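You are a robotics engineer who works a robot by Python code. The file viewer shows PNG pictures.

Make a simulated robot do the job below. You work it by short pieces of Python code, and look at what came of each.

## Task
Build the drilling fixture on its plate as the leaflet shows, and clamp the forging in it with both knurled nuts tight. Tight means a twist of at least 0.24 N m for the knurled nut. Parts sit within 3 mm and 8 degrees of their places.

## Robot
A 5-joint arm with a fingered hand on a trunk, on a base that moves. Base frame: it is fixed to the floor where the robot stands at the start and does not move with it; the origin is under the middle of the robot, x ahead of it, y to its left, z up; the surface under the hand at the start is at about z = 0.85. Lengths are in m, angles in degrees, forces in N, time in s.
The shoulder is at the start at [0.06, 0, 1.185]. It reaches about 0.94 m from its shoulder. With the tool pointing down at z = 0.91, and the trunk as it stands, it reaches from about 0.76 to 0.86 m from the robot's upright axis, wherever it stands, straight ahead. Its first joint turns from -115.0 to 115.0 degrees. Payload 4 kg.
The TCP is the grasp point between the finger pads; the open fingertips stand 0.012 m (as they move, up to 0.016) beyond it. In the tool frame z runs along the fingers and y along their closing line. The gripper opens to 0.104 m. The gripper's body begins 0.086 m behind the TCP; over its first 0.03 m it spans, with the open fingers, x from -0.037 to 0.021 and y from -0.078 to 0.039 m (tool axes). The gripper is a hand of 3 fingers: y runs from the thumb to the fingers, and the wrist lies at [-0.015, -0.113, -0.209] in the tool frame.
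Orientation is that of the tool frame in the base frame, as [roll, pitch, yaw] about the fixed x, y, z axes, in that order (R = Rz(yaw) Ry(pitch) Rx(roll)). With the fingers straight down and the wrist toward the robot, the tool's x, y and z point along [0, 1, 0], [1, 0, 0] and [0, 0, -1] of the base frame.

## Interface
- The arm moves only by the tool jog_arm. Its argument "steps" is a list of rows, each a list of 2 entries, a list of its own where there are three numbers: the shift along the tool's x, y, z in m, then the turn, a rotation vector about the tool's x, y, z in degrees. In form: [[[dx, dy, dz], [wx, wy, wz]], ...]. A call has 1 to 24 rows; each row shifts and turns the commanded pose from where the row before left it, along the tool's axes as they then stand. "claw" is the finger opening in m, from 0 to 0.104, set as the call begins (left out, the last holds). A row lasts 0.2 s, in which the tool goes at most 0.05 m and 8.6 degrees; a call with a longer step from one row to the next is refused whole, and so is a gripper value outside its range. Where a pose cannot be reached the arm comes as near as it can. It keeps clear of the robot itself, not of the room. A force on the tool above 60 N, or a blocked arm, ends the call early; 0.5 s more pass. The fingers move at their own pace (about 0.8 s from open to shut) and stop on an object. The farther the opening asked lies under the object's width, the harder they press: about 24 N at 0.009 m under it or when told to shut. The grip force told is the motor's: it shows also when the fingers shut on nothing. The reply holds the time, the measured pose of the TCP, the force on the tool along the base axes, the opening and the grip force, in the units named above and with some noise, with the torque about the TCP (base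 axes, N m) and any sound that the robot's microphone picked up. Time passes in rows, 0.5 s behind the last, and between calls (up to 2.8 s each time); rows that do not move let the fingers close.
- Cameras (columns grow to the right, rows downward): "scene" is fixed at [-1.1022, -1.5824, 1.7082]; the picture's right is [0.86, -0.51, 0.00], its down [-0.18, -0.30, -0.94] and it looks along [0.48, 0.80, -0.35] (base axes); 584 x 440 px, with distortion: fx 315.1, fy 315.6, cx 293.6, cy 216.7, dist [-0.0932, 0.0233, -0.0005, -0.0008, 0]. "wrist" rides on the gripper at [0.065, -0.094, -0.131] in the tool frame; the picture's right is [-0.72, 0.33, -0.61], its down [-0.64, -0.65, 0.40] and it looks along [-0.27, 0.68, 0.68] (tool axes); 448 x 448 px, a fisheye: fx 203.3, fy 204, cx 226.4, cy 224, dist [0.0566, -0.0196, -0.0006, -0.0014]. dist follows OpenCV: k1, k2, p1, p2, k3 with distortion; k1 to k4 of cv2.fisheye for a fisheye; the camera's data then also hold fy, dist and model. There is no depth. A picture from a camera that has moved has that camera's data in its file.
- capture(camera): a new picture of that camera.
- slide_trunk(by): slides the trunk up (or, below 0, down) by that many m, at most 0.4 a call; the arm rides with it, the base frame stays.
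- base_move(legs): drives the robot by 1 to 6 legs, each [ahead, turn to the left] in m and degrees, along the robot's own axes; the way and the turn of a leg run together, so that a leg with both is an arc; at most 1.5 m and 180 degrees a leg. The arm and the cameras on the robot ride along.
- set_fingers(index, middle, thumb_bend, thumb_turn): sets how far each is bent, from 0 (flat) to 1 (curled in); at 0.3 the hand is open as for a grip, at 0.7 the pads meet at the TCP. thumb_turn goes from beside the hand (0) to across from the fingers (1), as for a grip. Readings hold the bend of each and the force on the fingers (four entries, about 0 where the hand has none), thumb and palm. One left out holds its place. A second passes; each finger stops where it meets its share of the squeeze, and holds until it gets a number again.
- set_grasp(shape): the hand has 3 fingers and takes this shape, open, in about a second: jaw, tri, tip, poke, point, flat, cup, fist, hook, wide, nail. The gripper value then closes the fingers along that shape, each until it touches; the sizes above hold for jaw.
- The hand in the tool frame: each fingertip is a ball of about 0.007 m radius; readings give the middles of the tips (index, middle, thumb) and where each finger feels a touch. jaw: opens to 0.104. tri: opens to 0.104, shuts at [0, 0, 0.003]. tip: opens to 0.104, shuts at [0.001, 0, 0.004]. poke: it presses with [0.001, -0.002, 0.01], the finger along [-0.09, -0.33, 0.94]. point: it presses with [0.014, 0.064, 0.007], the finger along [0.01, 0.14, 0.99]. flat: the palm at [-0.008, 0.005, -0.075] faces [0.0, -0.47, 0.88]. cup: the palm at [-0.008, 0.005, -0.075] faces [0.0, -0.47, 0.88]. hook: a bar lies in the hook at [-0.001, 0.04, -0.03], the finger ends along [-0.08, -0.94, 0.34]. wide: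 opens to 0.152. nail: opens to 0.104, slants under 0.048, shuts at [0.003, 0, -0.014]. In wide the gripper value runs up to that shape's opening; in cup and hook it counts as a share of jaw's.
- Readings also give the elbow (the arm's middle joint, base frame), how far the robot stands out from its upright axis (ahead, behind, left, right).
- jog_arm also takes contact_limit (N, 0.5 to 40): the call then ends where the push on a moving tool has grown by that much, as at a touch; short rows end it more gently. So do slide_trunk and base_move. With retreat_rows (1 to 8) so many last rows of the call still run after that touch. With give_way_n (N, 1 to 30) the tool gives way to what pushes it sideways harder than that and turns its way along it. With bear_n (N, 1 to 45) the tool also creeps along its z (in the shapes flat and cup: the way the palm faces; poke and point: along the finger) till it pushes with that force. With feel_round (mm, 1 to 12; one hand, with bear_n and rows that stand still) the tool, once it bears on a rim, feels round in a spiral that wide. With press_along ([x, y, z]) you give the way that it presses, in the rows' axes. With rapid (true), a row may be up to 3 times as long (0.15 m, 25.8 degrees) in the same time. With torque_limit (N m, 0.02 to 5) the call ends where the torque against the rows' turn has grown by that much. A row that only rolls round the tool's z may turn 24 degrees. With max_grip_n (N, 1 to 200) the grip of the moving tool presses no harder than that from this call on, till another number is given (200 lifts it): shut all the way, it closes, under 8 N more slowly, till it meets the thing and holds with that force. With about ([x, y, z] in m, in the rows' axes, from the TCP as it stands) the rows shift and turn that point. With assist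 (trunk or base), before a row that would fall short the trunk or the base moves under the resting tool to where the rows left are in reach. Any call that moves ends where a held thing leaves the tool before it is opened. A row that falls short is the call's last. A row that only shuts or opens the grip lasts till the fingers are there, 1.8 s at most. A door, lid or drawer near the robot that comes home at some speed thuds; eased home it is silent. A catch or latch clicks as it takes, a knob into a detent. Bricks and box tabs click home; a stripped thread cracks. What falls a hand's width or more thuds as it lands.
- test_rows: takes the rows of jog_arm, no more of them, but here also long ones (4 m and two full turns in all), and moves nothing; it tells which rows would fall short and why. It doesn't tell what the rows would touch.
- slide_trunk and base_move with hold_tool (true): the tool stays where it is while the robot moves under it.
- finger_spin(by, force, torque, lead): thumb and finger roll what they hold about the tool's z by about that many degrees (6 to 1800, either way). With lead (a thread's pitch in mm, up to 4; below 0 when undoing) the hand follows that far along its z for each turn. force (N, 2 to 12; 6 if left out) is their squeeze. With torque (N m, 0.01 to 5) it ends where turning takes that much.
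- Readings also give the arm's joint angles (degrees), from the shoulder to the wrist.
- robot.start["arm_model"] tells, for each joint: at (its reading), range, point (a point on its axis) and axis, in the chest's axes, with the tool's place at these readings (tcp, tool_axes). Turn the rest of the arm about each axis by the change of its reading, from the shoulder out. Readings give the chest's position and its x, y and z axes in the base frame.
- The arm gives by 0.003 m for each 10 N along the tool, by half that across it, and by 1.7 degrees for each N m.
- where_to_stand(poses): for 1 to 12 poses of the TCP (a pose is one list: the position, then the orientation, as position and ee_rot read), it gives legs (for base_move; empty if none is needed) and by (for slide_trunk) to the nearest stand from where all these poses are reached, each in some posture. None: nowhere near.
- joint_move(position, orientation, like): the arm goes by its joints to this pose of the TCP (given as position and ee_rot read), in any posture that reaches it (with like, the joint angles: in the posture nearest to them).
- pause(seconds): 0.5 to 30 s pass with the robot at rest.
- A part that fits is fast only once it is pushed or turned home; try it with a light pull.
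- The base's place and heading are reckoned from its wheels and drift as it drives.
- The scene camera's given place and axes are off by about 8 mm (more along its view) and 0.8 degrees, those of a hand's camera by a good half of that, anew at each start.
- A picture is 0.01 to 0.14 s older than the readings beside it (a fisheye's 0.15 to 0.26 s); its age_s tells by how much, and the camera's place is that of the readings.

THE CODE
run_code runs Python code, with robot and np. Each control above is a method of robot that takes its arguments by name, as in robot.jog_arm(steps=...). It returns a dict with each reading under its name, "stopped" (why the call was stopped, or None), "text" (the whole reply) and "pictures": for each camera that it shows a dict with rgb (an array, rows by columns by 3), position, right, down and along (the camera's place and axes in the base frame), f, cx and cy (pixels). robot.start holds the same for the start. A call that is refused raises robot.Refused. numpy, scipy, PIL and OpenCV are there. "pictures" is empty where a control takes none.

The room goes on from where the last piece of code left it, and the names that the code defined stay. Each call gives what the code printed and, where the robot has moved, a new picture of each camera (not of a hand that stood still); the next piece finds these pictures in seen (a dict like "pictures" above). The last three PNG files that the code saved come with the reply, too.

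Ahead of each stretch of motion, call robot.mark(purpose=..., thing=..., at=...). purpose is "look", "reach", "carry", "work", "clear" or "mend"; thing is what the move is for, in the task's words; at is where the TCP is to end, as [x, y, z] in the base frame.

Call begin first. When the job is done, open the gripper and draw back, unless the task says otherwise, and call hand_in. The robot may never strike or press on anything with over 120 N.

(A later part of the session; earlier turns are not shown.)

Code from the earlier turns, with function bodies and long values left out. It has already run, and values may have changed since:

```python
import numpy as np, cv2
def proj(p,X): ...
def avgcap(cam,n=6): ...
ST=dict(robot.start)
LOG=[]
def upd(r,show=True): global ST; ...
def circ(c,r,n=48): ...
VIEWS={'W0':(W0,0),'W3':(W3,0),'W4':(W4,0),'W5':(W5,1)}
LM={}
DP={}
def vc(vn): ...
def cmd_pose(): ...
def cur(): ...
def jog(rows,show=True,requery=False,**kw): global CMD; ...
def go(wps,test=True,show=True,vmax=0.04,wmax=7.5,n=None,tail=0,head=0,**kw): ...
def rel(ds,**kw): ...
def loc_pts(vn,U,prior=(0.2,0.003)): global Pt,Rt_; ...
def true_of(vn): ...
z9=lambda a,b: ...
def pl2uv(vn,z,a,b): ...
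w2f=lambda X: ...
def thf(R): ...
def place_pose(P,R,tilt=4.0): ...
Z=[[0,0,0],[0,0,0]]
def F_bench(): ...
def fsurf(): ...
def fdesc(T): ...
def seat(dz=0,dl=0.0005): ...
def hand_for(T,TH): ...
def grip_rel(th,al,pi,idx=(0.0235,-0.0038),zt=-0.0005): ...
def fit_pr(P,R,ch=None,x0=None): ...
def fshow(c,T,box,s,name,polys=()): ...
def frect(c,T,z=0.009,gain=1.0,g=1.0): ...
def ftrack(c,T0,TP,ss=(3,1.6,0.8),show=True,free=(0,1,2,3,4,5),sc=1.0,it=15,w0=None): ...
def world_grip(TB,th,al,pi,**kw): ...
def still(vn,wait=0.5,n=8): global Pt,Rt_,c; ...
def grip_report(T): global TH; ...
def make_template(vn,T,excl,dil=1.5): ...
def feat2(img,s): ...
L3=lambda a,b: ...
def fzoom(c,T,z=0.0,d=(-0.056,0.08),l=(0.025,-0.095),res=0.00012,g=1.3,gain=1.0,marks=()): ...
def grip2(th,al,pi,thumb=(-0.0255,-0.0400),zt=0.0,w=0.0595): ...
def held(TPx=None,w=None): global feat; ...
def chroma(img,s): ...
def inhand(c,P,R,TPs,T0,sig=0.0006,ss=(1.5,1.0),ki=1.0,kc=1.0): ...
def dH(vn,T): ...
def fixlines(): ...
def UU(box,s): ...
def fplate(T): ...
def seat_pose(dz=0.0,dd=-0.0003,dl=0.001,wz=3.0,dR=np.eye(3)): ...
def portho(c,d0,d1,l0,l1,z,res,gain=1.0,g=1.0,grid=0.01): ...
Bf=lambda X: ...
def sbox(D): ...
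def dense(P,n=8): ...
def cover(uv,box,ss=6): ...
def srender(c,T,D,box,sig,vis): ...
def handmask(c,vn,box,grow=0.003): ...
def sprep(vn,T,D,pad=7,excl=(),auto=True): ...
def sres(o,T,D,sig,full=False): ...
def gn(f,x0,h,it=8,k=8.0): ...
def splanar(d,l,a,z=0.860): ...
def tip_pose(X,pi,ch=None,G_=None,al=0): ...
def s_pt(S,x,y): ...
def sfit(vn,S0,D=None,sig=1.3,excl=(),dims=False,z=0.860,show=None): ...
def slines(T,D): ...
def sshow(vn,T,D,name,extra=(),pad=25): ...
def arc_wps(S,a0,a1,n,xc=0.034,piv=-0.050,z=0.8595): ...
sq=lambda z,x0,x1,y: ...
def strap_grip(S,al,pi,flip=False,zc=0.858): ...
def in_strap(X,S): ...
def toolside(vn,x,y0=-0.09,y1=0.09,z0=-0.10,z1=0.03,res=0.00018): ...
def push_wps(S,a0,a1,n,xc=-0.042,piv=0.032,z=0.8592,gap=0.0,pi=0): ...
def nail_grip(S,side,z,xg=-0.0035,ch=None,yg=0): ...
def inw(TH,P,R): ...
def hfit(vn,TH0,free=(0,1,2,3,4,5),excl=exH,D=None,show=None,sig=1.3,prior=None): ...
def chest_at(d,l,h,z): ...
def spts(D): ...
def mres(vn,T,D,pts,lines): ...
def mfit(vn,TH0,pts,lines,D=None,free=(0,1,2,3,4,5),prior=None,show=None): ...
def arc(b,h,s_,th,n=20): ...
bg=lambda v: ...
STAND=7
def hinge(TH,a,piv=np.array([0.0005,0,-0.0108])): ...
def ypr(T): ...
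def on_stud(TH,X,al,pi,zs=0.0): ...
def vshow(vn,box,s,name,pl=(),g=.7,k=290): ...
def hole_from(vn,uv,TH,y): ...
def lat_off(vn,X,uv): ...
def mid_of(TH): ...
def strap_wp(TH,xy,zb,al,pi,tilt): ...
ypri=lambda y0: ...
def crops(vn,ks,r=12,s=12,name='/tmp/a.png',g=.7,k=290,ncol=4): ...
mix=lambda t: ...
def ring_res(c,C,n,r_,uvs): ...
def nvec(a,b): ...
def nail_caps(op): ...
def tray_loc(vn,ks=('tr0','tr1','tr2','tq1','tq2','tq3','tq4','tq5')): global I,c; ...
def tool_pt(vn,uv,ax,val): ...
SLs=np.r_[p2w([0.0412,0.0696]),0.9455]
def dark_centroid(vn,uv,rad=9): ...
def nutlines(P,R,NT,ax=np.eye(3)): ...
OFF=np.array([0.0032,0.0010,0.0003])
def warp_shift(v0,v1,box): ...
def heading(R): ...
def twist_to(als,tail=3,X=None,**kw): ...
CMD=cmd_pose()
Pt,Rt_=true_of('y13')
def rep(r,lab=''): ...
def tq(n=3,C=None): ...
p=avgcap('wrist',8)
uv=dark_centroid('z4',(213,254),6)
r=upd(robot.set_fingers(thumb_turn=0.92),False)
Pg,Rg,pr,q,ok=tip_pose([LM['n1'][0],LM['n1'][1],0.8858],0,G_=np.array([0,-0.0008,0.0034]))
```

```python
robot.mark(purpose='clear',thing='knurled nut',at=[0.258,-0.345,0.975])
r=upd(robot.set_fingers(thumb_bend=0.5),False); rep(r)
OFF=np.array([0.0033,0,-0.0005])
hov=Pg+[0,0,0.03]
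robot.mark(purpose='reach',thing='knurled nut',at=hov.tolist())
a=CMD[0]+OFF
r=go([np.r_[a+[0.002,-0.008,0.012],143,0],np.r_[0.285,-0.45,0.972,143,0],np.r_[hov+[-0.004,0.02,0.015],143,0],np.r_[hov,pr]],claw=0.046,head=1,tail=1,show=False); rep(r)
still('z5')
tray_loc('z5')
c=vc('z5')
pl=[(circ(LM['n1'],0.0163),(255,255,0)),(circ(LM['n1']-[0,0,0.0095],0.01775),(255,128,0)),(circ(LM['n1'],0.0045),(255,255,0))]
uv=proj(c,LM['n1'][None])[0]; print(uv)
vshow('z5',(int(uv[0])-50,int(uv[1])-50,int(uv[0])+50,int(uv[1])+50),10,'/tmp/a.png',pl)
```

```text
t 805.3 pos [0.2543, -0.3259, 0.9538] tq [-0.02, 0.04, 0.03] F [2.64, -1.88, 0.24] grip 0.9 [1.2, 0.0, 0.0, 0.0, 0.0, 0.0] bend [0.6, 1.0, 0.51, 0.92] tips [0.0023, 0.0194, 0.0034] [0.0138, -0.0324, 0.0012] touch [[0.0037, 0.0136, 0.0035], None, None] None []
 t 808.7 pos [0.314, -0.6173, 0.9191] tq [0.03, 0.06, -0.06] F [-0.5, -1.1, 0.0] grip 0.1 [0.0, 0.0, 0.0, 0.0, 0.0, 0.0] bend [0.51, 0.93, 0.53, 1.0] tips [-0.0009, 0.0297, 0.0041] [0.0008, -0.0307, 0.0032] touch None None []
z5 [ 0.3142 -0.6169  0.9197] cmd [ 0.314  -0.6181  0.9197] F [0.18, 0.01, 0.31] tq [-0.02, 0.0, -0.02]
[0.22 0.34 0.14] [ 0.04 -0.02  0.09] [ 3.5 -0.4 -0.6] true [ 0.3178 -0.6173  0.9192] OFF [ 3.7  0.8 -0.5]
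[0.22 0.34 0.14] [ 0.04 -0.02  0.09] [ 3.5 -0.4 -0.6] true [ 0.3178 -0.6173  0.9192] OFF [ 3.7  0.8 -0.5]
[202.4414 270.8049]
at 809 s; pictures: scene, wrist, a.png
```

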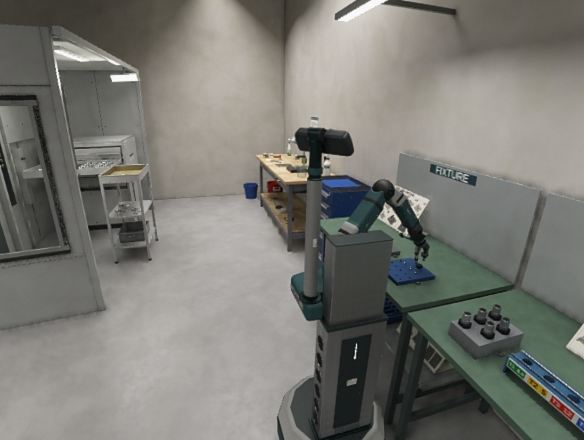

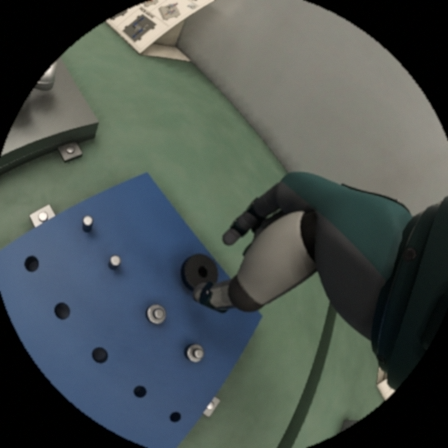

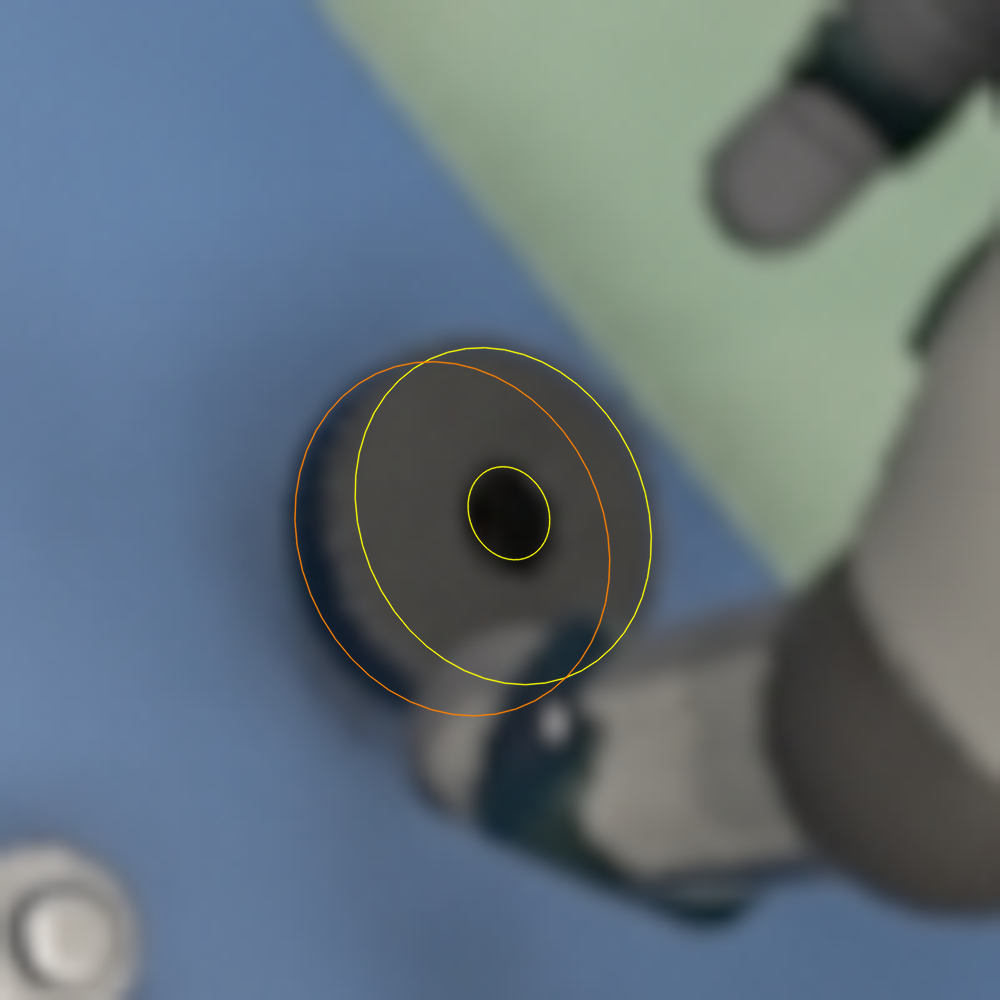

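```python
OFF=np.array([0.0036,0.0004,-0.0005])
robot.mark(purpose='reach',thing='knurled nut',at=Pg.tolist())
r=go([np.r_[Pg,pr]],vmax=0.02,tail=1,show=False); rep(r)
still('z6')
tray_loc('z6')
uv=dark_centroid('z6',proj(vc('z6'),LM['n1'][None])[0]); print(uv,tool_pt('z6',uv,1,-0.0006),Rt_.T@(LM['n1']-Pt))
vshow('z6',(170,215,270,315),10,'/tmp/a.png',nutlines(Pt,Rt_,Rt_.T@(LM['n1']-Pt)))
```

```text
t 810.7 pos [0.3144, -0.6177, 0.8894] tq [-0.01, 0.0, 0.0] F [-0.7, -0.2, 0.1] grip 0.0 [0.0, 0.1, 0.0, 0.1, 0.1, 0.0] bend [0.51, 0.93, 0.53, 1.0] tips [-0.0009, 0.0297, 0.0041] [0.0008, -0.0307, 0.0032] touch None None []
z6 [ 0.3139 -0.6177  0.8886] cmd [ 0.3137 -0.6185  0.8897] F [-0.09, 0.34, -0.34] tq [0.03, -0.03, 0.0]
[0.4  1.6  0.26] [ 0.1  -0.02  0.14] [4.5 0.5 0.1] true [ 0.3184 -0.6172  0.8886] OFF [ 4.6  1.3 -1.1]
[0.4  1.59 0.26] [ 0.1  -0.02  0.14] [4.5 0.5 0.1] true [ 0.3184 -0.6172  0.8886] OFF [ 4.6  1.3 -1.1]
[220.9939 263.4561] [-0.0022 -0.0006  0.0005] [-0.0009 -0.0019 -0.0025]
at 811 s; pictures: scene, wrist, a.png
```

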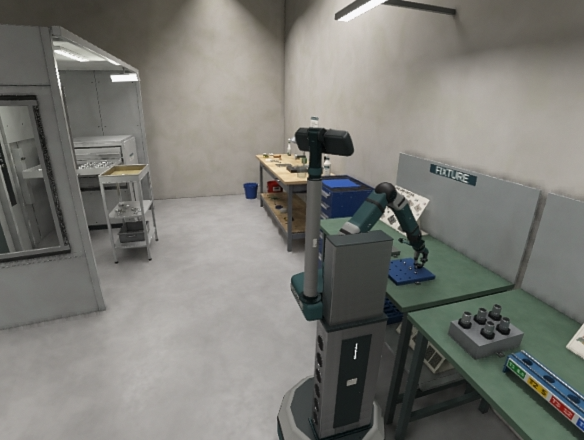

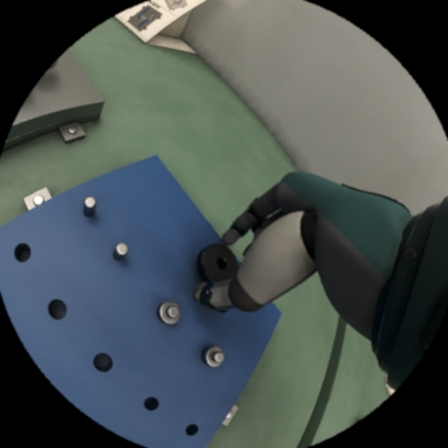

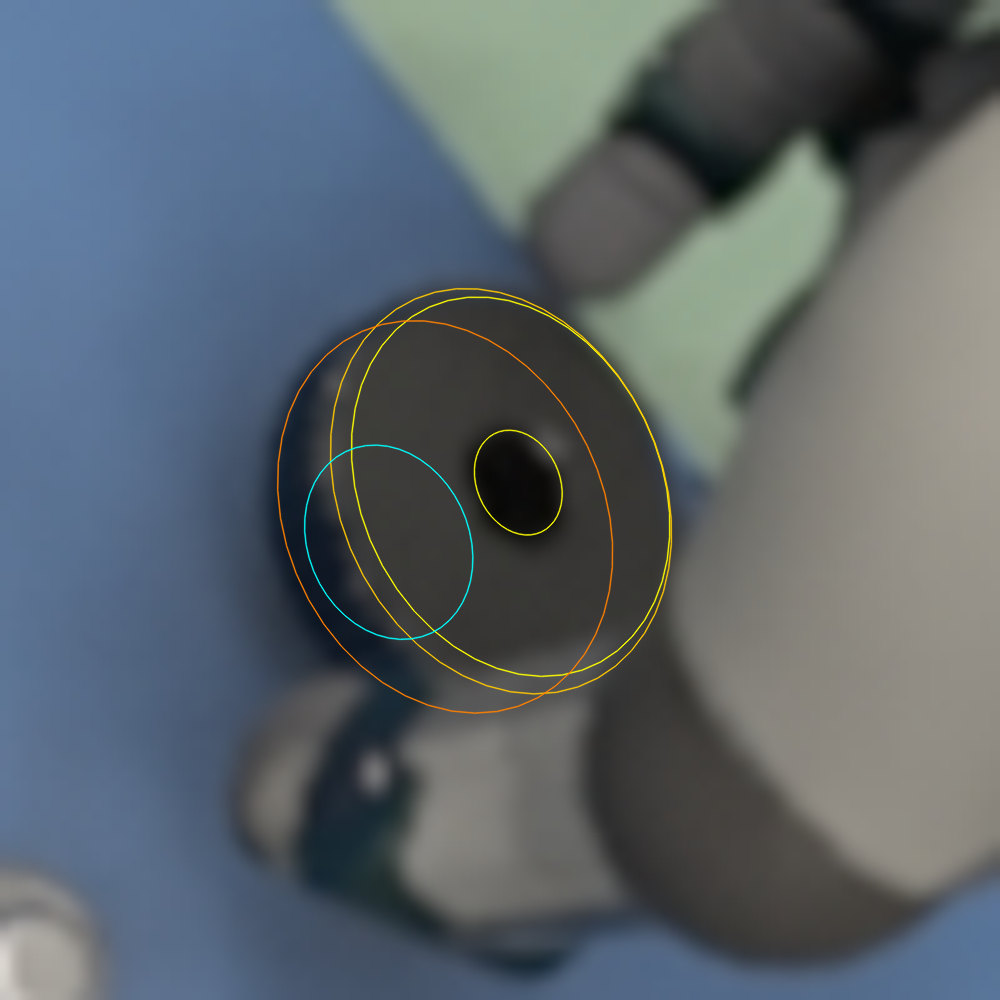

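```python
r=jog([Z]*4,claw=0.0,max_grip_n=8,show=False); rep(r)
if r['finger_force']>4 and r['grip_width']>0.025:
    robot.mark(purpose='carry',thing='knurled nut',at=(Pg+[0,0,0.035]).tolist())
    r=rel([[0,0,0.002],[0,0,0.004],[0,0,0.006],[0,0,0.008],[0,0,0.008],[0,0,0.007]],show=False); rep(r)
    still('z7')
    uv=dark_centroid('z7',(222,262.6)); NT=tool_pt('z7',uv,1,-0.0008); print(uv,NT)
    vshow('z7',(170,215,270,315),10,'/tmp/a.png',nutlines(Pt,Rt_,NT))
```

```text
t 813.3 pos [0.3145, -0.6176, 0.8895] tq [0.0, 0.0, 0.01] F [0.03, 0.02, 0.02] grip 8.1 [7.9, 0.0, 0.0, 0.0, 7.8, 0.0] bend [0.59, 1.0, 0.58, 1.0] tips [0.0002, 0.0207, 0.0038] [0.0, -0.0234, 0.0033] touch [[-0.0019, 0.0156, 0.0049], None, [0.0, -0.0187, 0.0034]] None []
 t 814.8 pos [0.3134, -0.6197, 0.9259] tq [0.01, -0.02, -0.03] F [-0.6, -0.5, -0.9] grip 8.3 [7.7, 0.0, 0.0, 0.0, 7.8, 0.1] bend [0.59, 1.0, 0.58, 1.0] tips [0.0002, 0.0207, 0.0038] [0.0, -0.0234, 0.0033] touch [[-0.0002, 0.0157, 0.0041], None, [0.0001, -0.0195, 0.0025]] None []
z7 [ 0.3135 -0.6184  0.9255] cmd [ 0.3137 -0.6185  0.9247] F [0.44, 0.07, -1.11] tq [0.02, 0.03, 0.02]
[221.9278 262.1317] [-0.0013 -0.0008 -0.0021]
at 815 s; pictures: scene, wrist, a.png
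```

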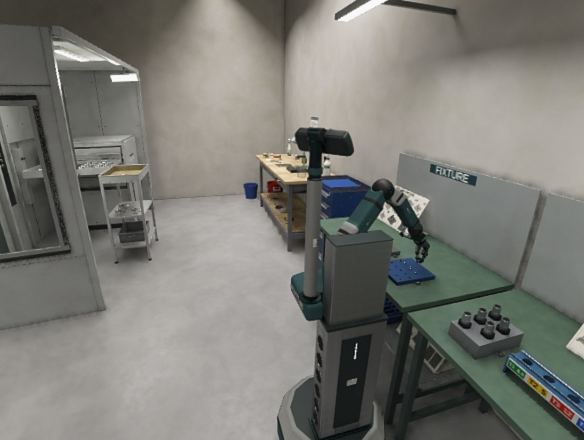

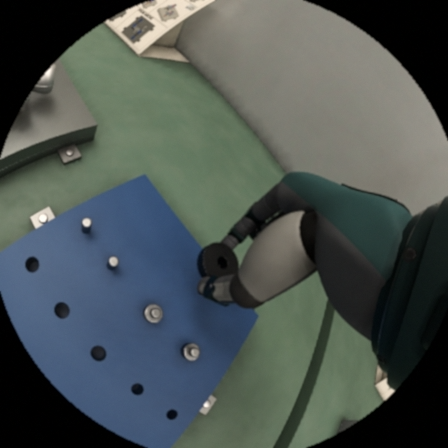

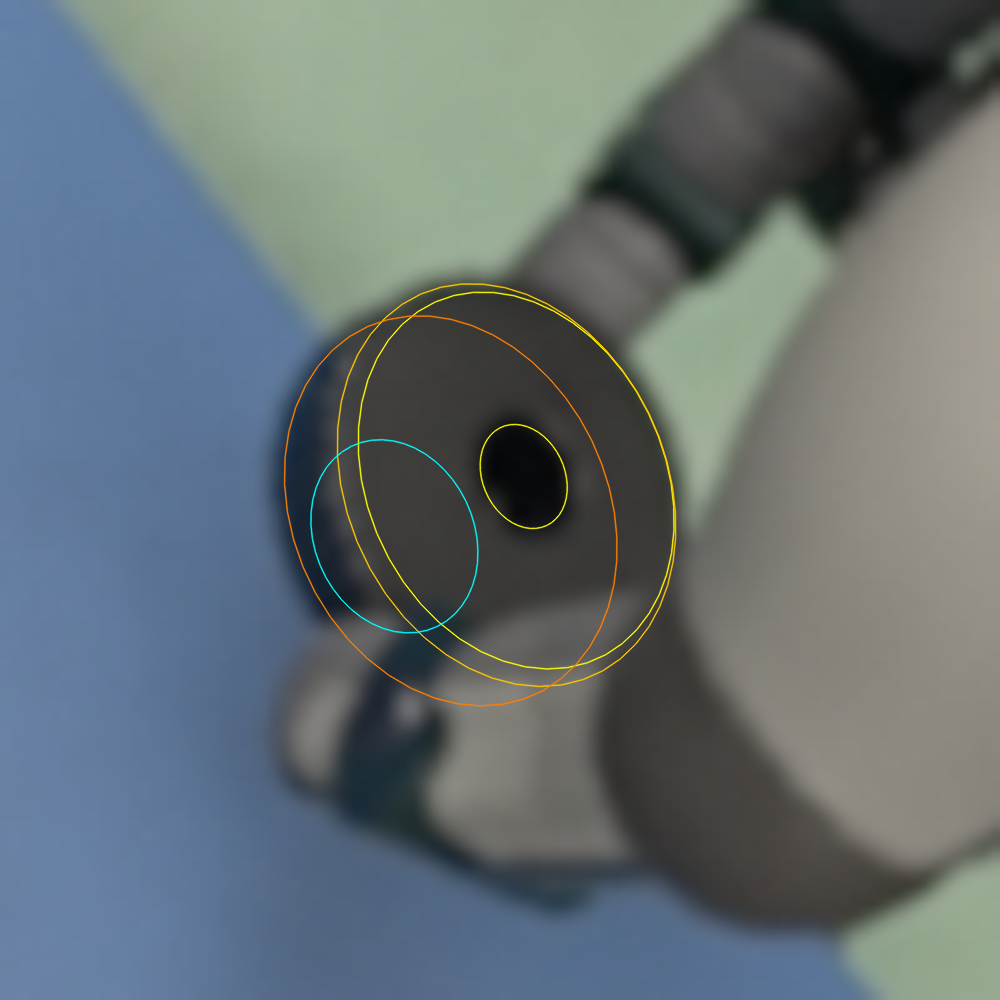

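```python
NT=np.array([-0.0011,-0.0012,-0.0025]); HB=NT+[0,0,0.0195]
OFF0=OFF.copy(); OFF=np.array([0.003,0.002,0.0])
Pt2,Rt2,pr2,q2,ok=tip_pose(SLs+[0,0,0.005],0,G_=HB); print(Pt2,pr2,q2,ok,heading(Rt2))
robot.mark(purpose='carry',thing='knurled nut',at=Pt2.tolist())
r=go([np.r_[0.325,-0.55,0.96,143,0],np.r_[0.35,-0.33,0.988,143,0],np.r_[Pt2+[-0.002,-0.012,0.012],143,0],np.r_[Pt2,pr2]],vmax=0.036,tail=1,show=False); rep(r)
still('z8')
uv=dark_centroid('z8',(222,262.6)); print(uv,tool_pt('z8',uv,1,-0.0012))
DP['z8']=np.r_[0,0,0,0.003,0.002,0]
ks=['cBL','cTL','cTR','LV0','LV1','LV2','LV3','Lhh']
c=vc('z8'); print({k:proj(c,LM[k][None])[0].round(1) for k in ks+['cBR','RV0','RV3','Rhh']})
CU=crops('z8',ks)
Pt,Rt_=true_of('z8')
vshow('z8',(150,190,300,340),7,'/tmp/b.png',nutlines(Pt,Rt_,NT)+[(circ(SLs,0.004),(255,0,255))])
```

```text
[ 0.3634 -0.2151  0.9675] (np.float64(142.99456544705862), np.float64(-0.0012058328884377776)) [44.0041 59.9078  0.     46.9052  0.     36.1816 -0.0012] True 32.269174836355475
 t 819.3 pos [0.3615, -0.2176, 0.9675] tq [0.05, -0.02, 0.0] F [-0.5, -0.4, -1.4] grip 8.1 [6.9, 0.0, 0.1, 0.0, 6.9, 0.0] bend [0.59, 1.0, 0.58, 1.0] tips [0.0002, 0.0207, 0.0038] [-0.0013, -0.024, 0.003] touch [[-0.0004, 0.0158, 0.0046], None, [-0.0008, -0.0196, 0.003]] None []
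z8 [ 0.3605 -0.2167  0.9671] cmd [ 0.3604 -0.2171  0.9675] F [0.0, 0.02, -0.78] tq [0.01, -0.02, 0.01]
[222.1256 262.2647] [-0.0012 -0.0012 -0.0027]
{'cBL': array([ 38.1, 243.2]), 'cTL': array([208.9, 236.5]), 'cTR': array([256.4, 403.5]), 'LV0': array([230.6, 258.9]), 'LV1': array([145.1, 267.3]), 'LV2': array([149.4, 293. ]), 'LV3': array([235.7, 277.9]), 'Lhh': array([225.1, 269.7]), 'cBR': array([109.2, 472.5]), 'RV0': array([107.1, 455.3]), 'RV3': array([ 95. , 434.9]), 'Rhh': array([114.8, 442.8])}
at 820 s; pictures: scene, wrist, a.png, b.png
```

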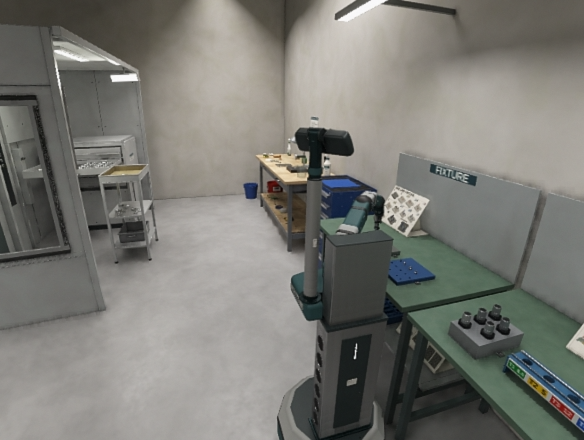

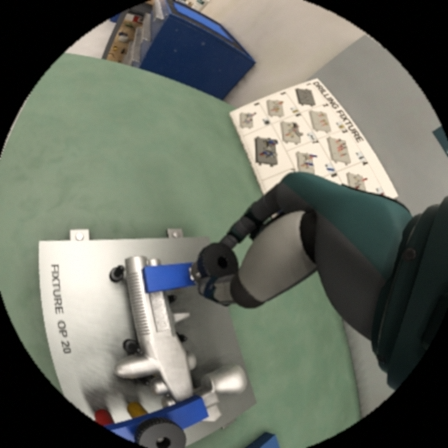

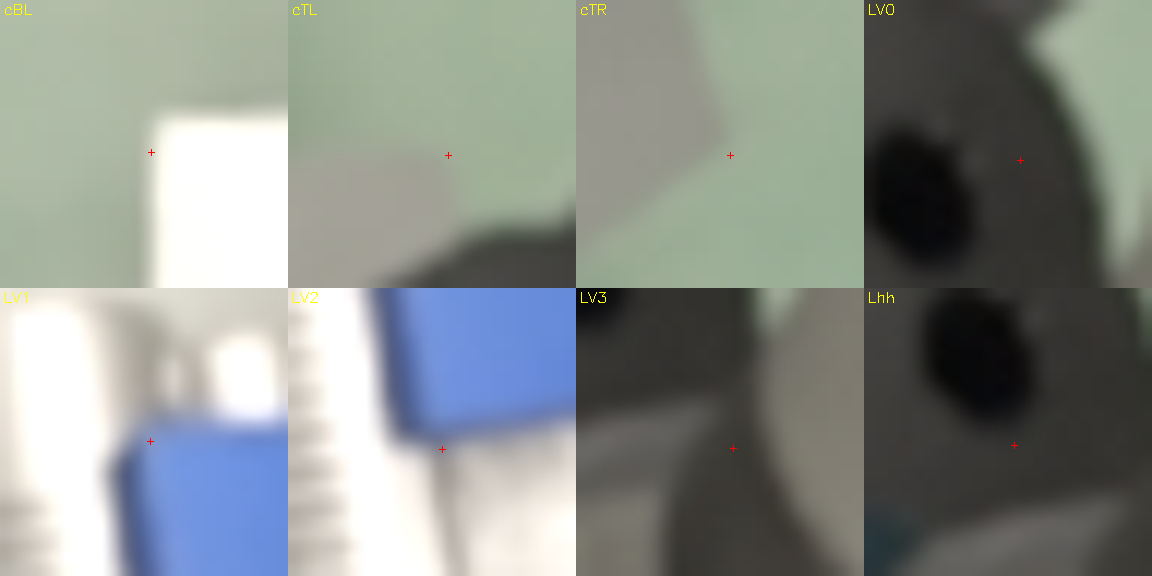

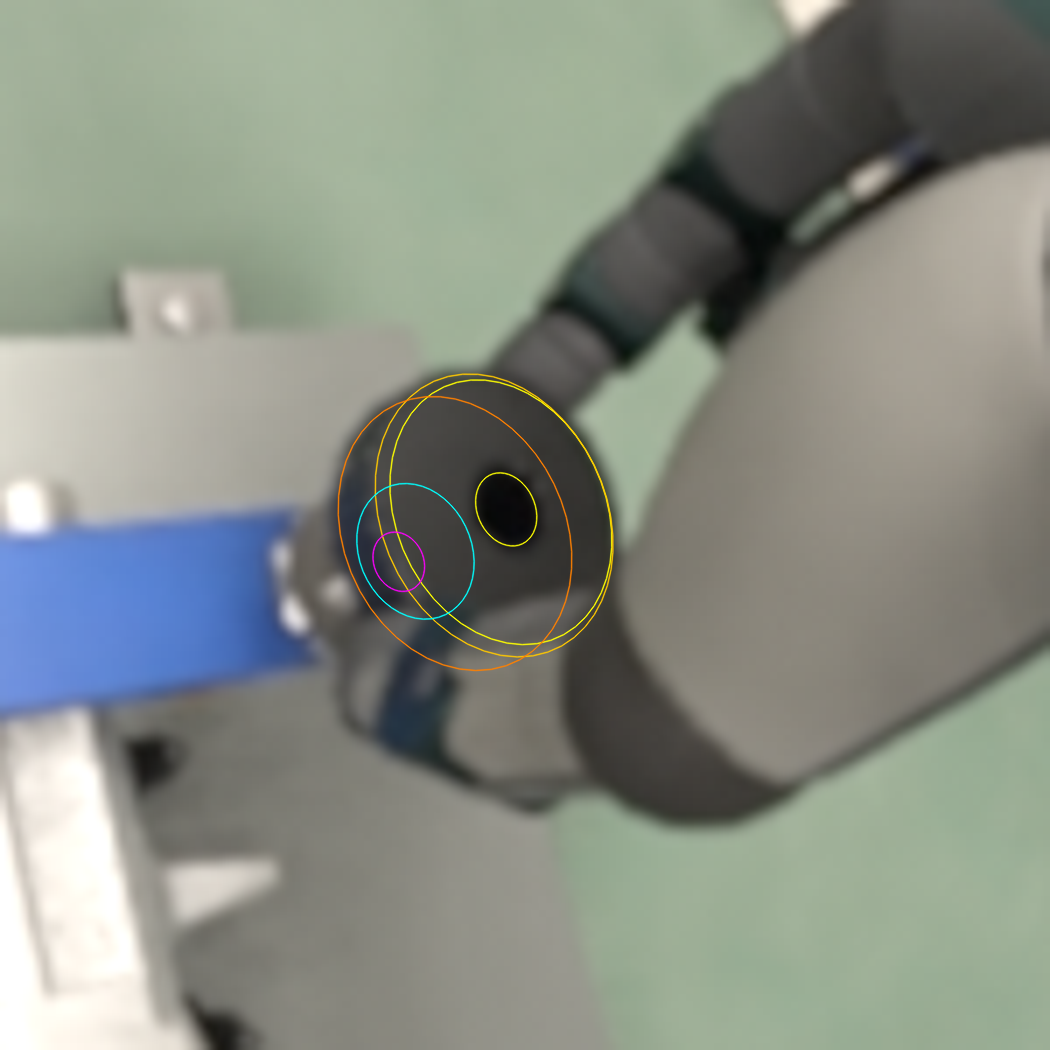

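```python
U={'cBL':CU('cBL',154,113),'cTL':CU('cTL',449,143),'cTR':CU('cTR',729,143),'LV1':CU('LV1',138,424),'LV2':CU('LV2',426,433)}
loc_pts('z8',U,prior=(0.3,0.004))
print('hub',Pt+Rt_@HB,'stud',SLs,'diff mm',((SLs-(Pt+Rt_@HB))*1e3).round(1),'tool',(Rt_.T@(SLs-(Pt+Rt_@HB))*1e3).round(1))
c=vc('z8')
pl=nutlines(Pt,Rt_,NT)+[(circ(SLs,0.004),(255,0,255)),(circ(np.r_[SLs[:2],0.934],0.004),(255,0,255)),(circ(np.r_[SLs[:2],0.934],0.012),(0,255,0)),(np.array([LM['LV%d'%i] for i in(0,1,2,3,0)]),(255,0,0))]+fixlines()
vshow('z8',(135,220,245,330),9,'/tmp/a.png',pl)
vshow('z8',(135,220,245,330),9,'/tmp/b.png',[])
```

```text
[1.98 0.16 0.38 0.08 0.31] [-0.06  0.52  0.05] [ 3.5  0.5 -0.1] true [ 0.364  -0.2162  0.9669] OFF [ 3.6  0.9 -0.6]
hub [ 0.3634 -0.2178  0.95  ] stud [ 0.363  -0.2166  0.9455] diff mm [-0.4  1.2 -4.5] tool [1.2 0.3 4.5]
at 820 s; pictures: a.png, b.png
```

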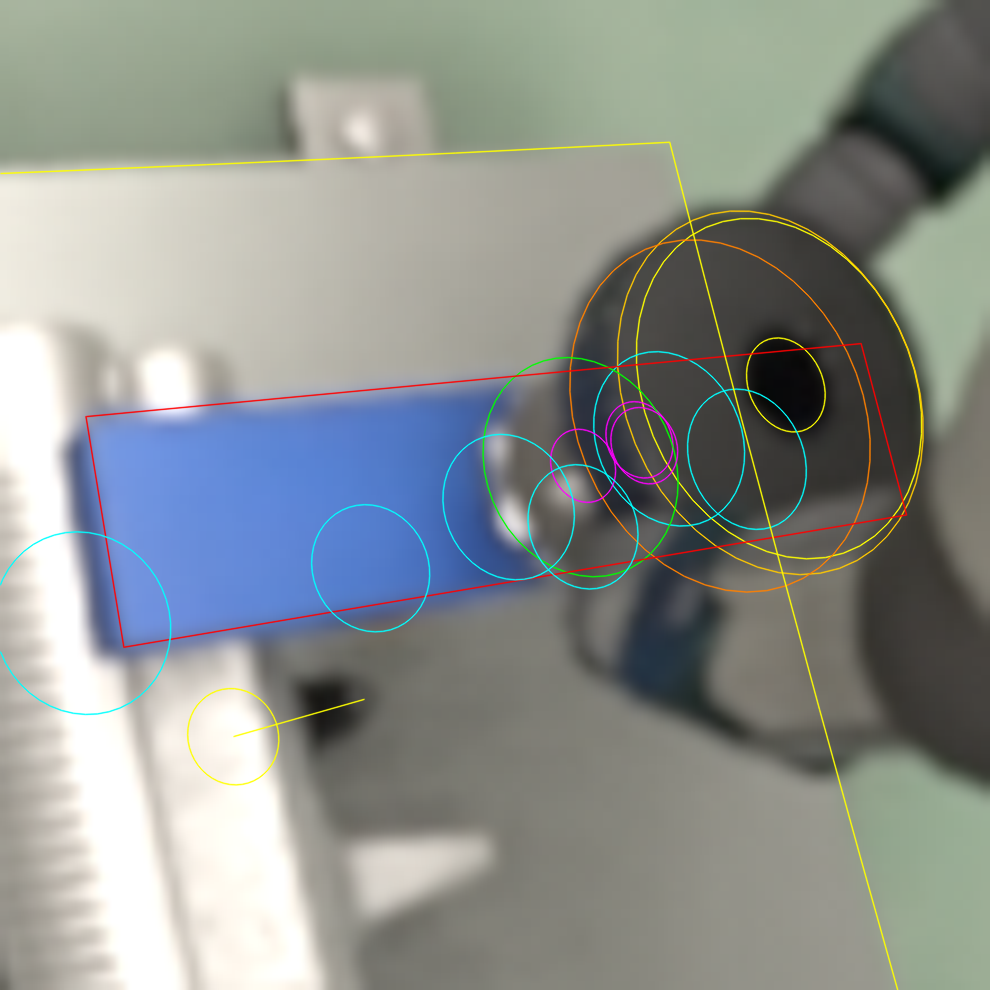

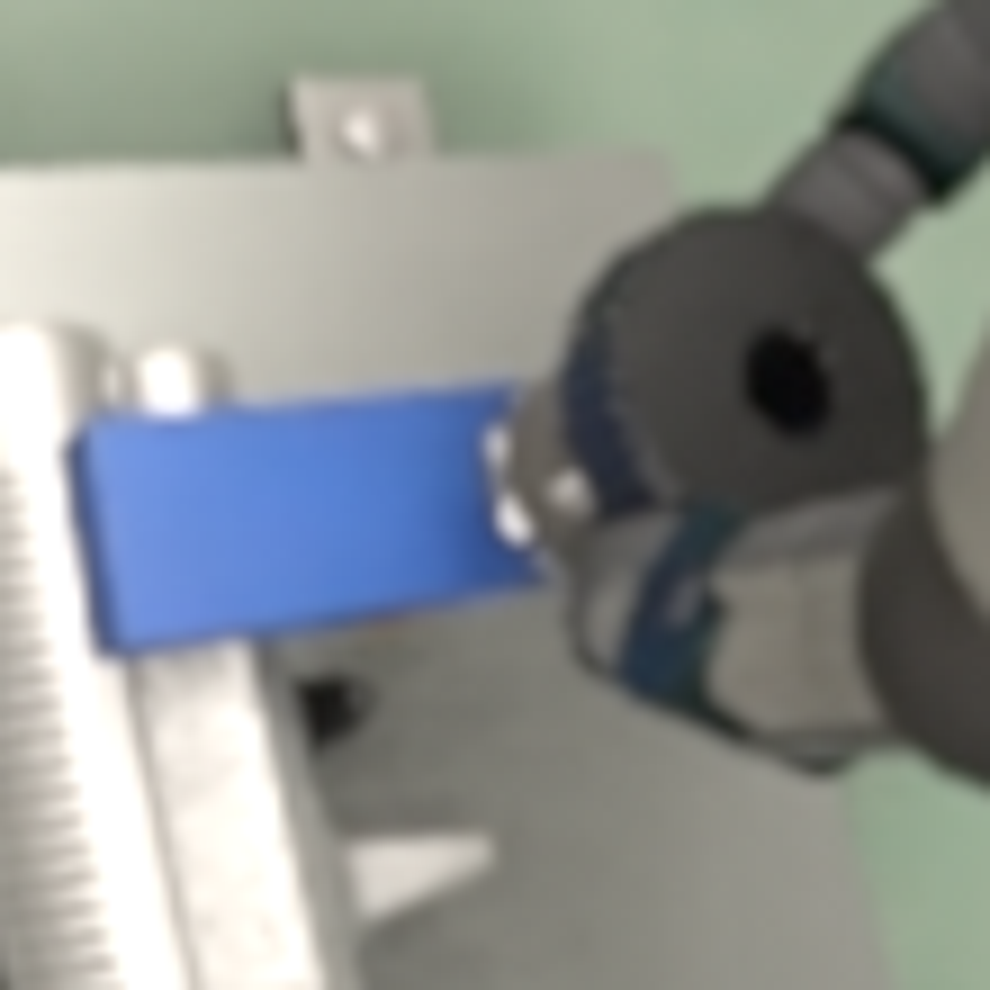

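```python
OFF=np.array([0.0033,0.0013,-0.0003])
robot.mark(purpose='carry',thing='knurled nut',at=[0.360,-0.2165,0.957])
r=rel([[-0.0004,0.0006,-0.002]]+[[0,0,-0.001]]*11,contact_limit=3,show=False); rep(r); print(CMD[0])
still('z9'); rep(ST)
uv=dark_centroid('z9',(222,262.6)); print(uv,tool_pt('z9',uv,1,-0.0012))
vshow('z9',(135,220,245,330),9,'/tmp/b.png',nutlines(Pt,Rt_,NT))
```

```text
t 822.2 pos [0.3607, -0.2169, 0.96] tq [-0.02, -0.01, 0.01] F [-0.7, -1.3, -0.7] grip 7.8 [6.9, 0.0, 0.0, 0.0, 8.1, 0.1] bend [0.59, 1.0, 0.56, 1.0] tips [0.0001, 0.0201, 0.0039] [0.0001, -0.0249, 0.0037] touch [[0.0003, 0.0159, 0.0044], None, [0.0003, -0.0193, 0.0037]] stopped in row 10: the force on the tool changed by as much as was asked; the commanded pose now lies on the row's line, as far along as the tool got []
[ 0.3603 -0.2162  0.9595]
z9 [ 0.3616 -0.2167  0.9578] cmd [ 0.3603 -0.2162  0.9595] F [-0.39, -1.34, 0.31] tq [0.03, -0.04, -0.03]
 t 822.7 pos [0.3607, -0.2169, 0.96] tq [0.03, -0.04, -0.03] F [-0.39, -1.34, 0.31] grip 8.1 [7.0, 0.1, 0.0, 0.1, 7.9, 0.0] bend [0.59, 1.0, 0.56, 1.0] tips [0.0001, 0.0201, 0.0039] [0.0001, -0.0249, 0.0037] touch [[0.0, 0.0155, 0.0043], None, [-0.0002, -0.0194, 0.0028]] None []
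[222.0882 262.3118] [-0.0012 -0.0012 -0.0026]
at 823 s; pictures: scene, wrist, b.png
```

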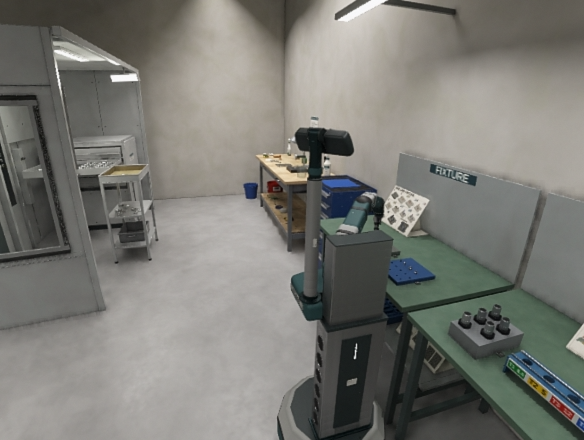

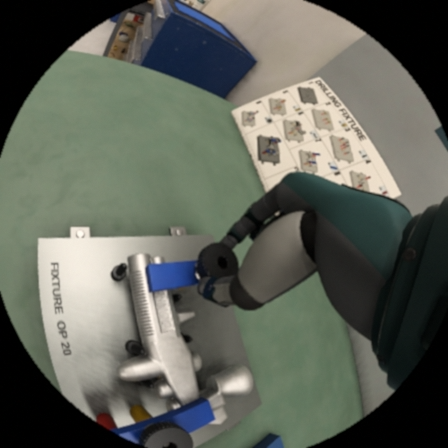

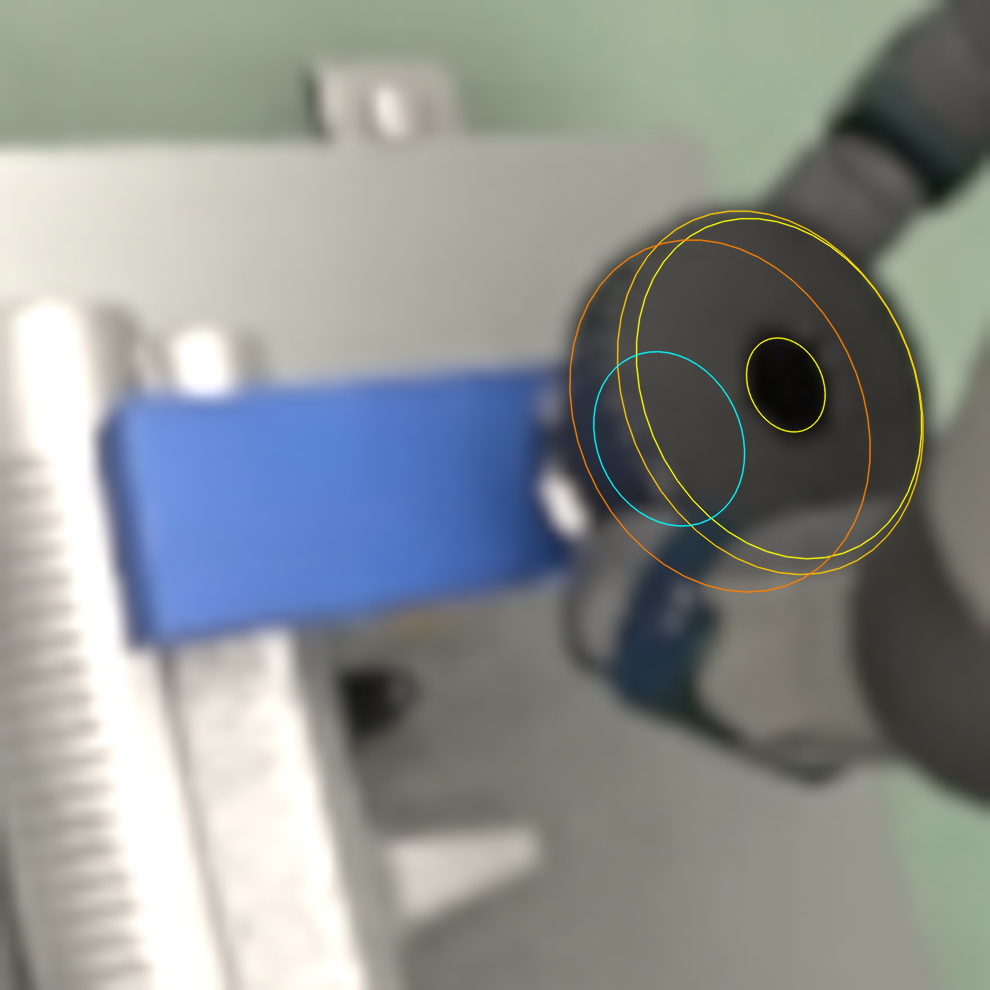

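```python
r=rel([[-0.0002,-0.0006,-0.0005]]+[[0,0,-0.0008]]*5,contact_limit=3,show=False); rep(r); print(CMD[0])
still('z10'); rep(ST)
uv=dark_centroid('z10',(222,262.6)); print(uv,tool_pt('z10',uv,1,-0.0012))
vshow('z10',(135,220,245,330),9,'/tmp/b.png',nutlines(Pt,Rt_,NT))
for l in LOG:
    if 655<l['clock']<665: rep(l)
```

```text
t 824.1 pos [0.3607, -0.2172, 0.9598] tq [0.01, 0.01, 0.03] F [0.0, -0.9, 0.8] grip 8.0 [7.6, 0.0, 0.0, 0.0, 8.1, 0.0] bend [0.59, 1.0, 0.56, 1.0] tips [0.0001, 0.0201, 0.0039] [0.0002, -0.0232, 0.0025] touch [[0.0004, 0.0163, 0.0043], None, [0.0, -0.0193, 0.0027]] stopped in row 4: the force on the tool changed by as much as was asked; the commanded pose now lies on the row's line, as far along as the tool got []
[ 0.3597 -0.217   0.9591]
z10 [ 0.3615 -0.217   0.9575] cmd [ 0.3597 -0.217   0.9591] F [-0.27, -0.13, 1.28] tq [0.02, -0.06, -0.01]
 t 824.6 pos [0.3607, -0.2172, 0.9598] tq [0.02, -0.06, -0.01] F [-0.27, -0.13, 1.28] grip 8.1 [7.8, 0.0, 0.0, 0.1, 7.9, 0.0] bend [0.59, 1.0, 0.56, 1.0] tips [0.0001, 0.0201, 0.0039] [0.0002, -0.0232, 0.0025] touch [[0.0003, 0.0159, 0.0032], None, [-0.0001, -0.0196, 0.0027]] None []
[222.1997 262.0768] [-0.0011 -0.0012 -0.003 ]
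 t 655.1 pos [0.3264, -0.5391, 0.9205] tq [-0.02, -0.01, 0.05] F [0.17, 0.36, -0.95] grip 7.9 [6.8, 0.0, 0.0, 0.1, 6.8, 0.0] bend [0.59, 1.0, 0.57, 1.0] tips [-0.0001, 0.0208, 0.0039] [0.0006, -0.0243, 0.0028] touch [[0.0, 0.0168, 0.004], None, [-0.0003, -0.018, 0.0036]] None []
 t 658.6 pos [0.2487, -0.3157, 0.9688] tq [-0.02, 0.01, 0.04] F [-0.01, -0.18, -0.95] grip 8.2 [6.9, 0.1, 0.0, 0.0, 6.8, 0.1] bend [0.59, 1.0, 0.57, 1.0] tips [-0.0001, 0.0208, 0.0039] [0.0006, -0.0243, 0.0028] touch [[0.0004, 0.0161, 0.0049], None, [-0.0007, -0.018, 0.0033]] None []
 t 660.9 pos [0.2485, -0.3159, 0.9595] tq [0.02, 0.0, -0.02] F [-0.3, 0.9, -0.2] grip 8.2 [7.1, 0.1, 0.0, 0.0, 7.1, 0.1] bend [0.59, 1.0, 0.57, 1.0] tips [-0.0001, 0.0208, 0.0039] [0.0005, -0.0235, 0.0029] touch [[0.0003, 0.0161, 0.0038], None, [0.0001, -0.0191, 0.0033]] stopped in row 9: the force on the tool changed by as much as was asked; the commanded pose now lies on the row's line, as far along as the tool got []
 t 661.5 pos [0.2487, -0.3159, 0.9596] tq [0.01, 0.04, -0.01] F [-1.64, 1.65, -1.11] grip 8.3 [6.6, 0.0, 0.0, 0.0, 7.5, 0.0] bend [0.59, 1.0, 0.57, 1.0] tips [-0.0001, 0.0208, 0.0039] [0.0005, -0.0235, 0.0029] touch [[0.0004, 0.0158, 0.0036], None, [-0.0004, -0.0182, 0.0031]] None []
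 t 663.3 pos [0.247, -0.3138, 0.9597] tq [0.0, -0.03, -0.03] F [1.3, -0.6, 1.3] grip 8.3 [7.7, 0.0, 0.1, 0.0, 6.8, 0.0] bend [0.59, 1.0, 0.57, 1.0] tips [-0.0001, 0.0208, 0.0039] [0.0004, -0.0234, 0.0024] touch [[0.0006, 0.0171, 0.0041], None, [-0.0009, -0.0177, 0.0026]] stopped in row 6: the force on the tool changed by as much as was asked; the commanded pose now lies on the row's line, as far along as the tool got []
 t 663.9 pos [0.247, -0.3138, 0.9597] tq [0.01, -0.03, -0.04] F [1.61, -0.32, 0.49] grip 7.9 [8.0, 0.0, 0.0, 0.0, 6.6, 0.1] bend [0.58, 1.0, 0.57, 1.0] tips [-0.0001, 0.0208, 0.0039] [0.0004, -0.0234, 0.0024] touch [[0.0003, 0.0166, 0.0041], None, [-0.0014, -0.0177, 0.0035]] None []
 t 664.5 pos [0.2471, -0.3141, 0.9597] tq [0.01, -0.03, -0.04] F [1.09, 1.93, 0.44] grip 8.3 [7.7, 0.0, 0.0, 0.1, 6.9, 0.1] bend [0.58, 1.0, 0.57, 1.0] tips [-0.0001, 0.0208, 0.0039] [0.0004, -0.0234, 0.0024] touch [[0.0004, 0.0172, 0.004], None, [-0.0009, -0.0183, 0.0032]] None []
at 825 s; pictures: scene, wrist, b.png
```

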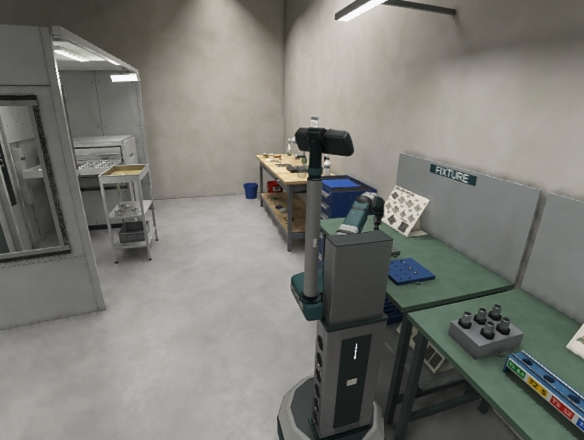

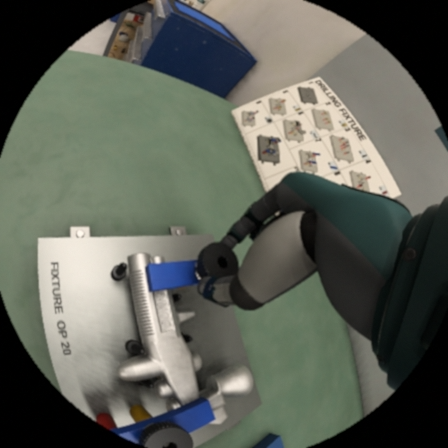

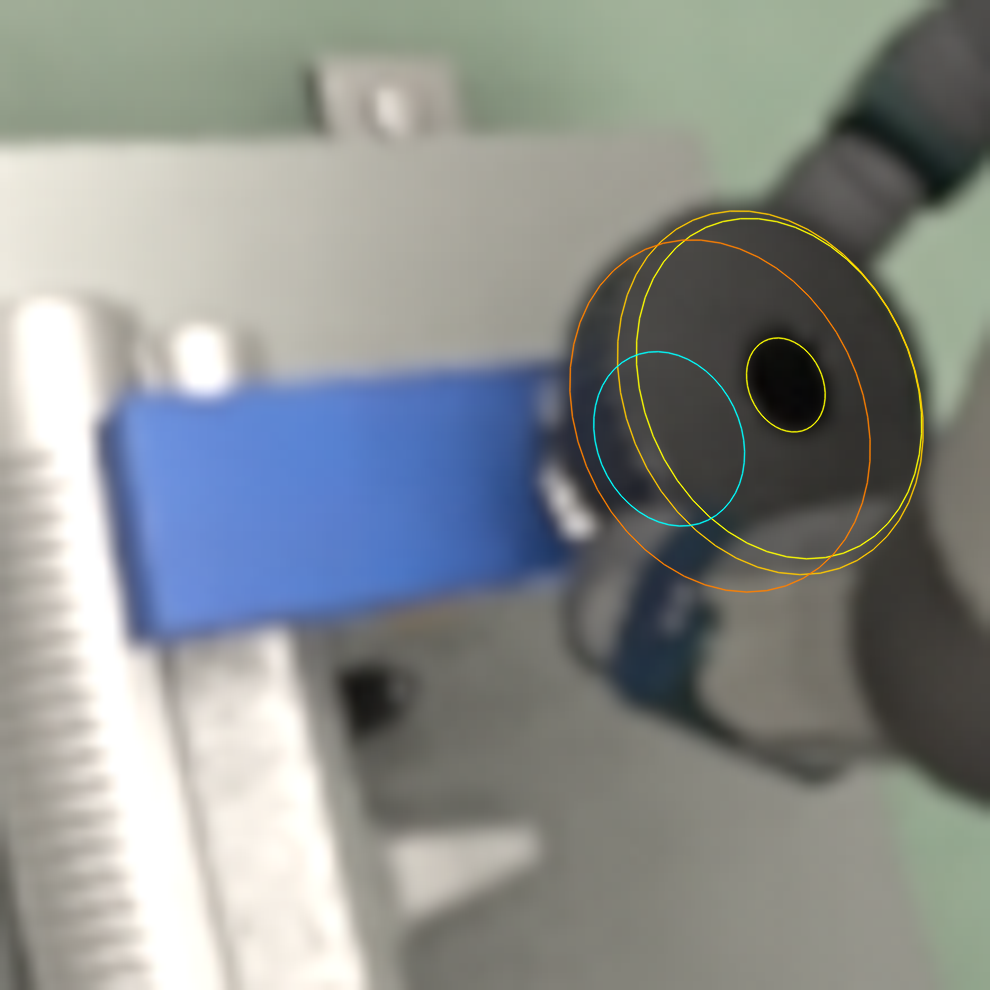

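```python
robot.mark(purpose='work',thing='knurled nut',at=[0.3605,-0.217,0.958])
r=upd(robot.finger_spin(by=320,force=6,torque=0.12,lead=2.0),False); rep(r); print(r.get('fingers rolled'),r.get('strokes'))
CMD=cmd_pose(); print(CMD[0])
still('z11'); rep(ST)
uv=dark_centroid('z11',(222,262.6)); NT=tool_pt('z11',uv,1,-0.0012); print(uv,NT)
vshow('z11',(135,220,245,330),9,'/tmp/b.png',nutlines(Pt,Rt_,NT))
```

```text
t 843.2 pos [0.3603, -0.2179, 0.9565] tq [-0.01, 0.0, 0.0] F [0.3, -0.1, 0.8] grip 0.0 [0.0, 0.0, 0.1, 0.0, 0.0, 0.0] bend [0.56, 0.96, 0.56, 1.0] tips [0.0056, 0.0244, 0.0047] [-0.0056, -0.0267, 0.0036] touch None None []
319.0 9
[ 0.36   -0.2171  0.9572]
z11 [ 0.359  -0.2162  0.9567] cmd [ 0.36   -0.2171  0.9572] F [-0.25, 0.08, 0.34] tq [-0.02, -0.06, 0.01]
 t 843.7 pos [0.3603, -0.218, 0.9565] tq [-0.02, -0.06, 0.01] F [-0.25, 0.08, 0.34] grip 0.1 [0.1, 0.0, 0.0, 0.0, 0.0, 0.1] bend [0.54, 0.93, 0.55, 1.0] tips [-0.0004, 0.0266, 0.004] [-0.0001, -0.0269, 0.0028] touch [[0.0003, 0.0159, 0.0032], None, [-0.0001, -0.0196, 0.0027]] None []
[222.2594 262.0795] [-0.0011 -0.0012 -0.003 ]
at 844 s; pictures: scene, wrist, b.png
```

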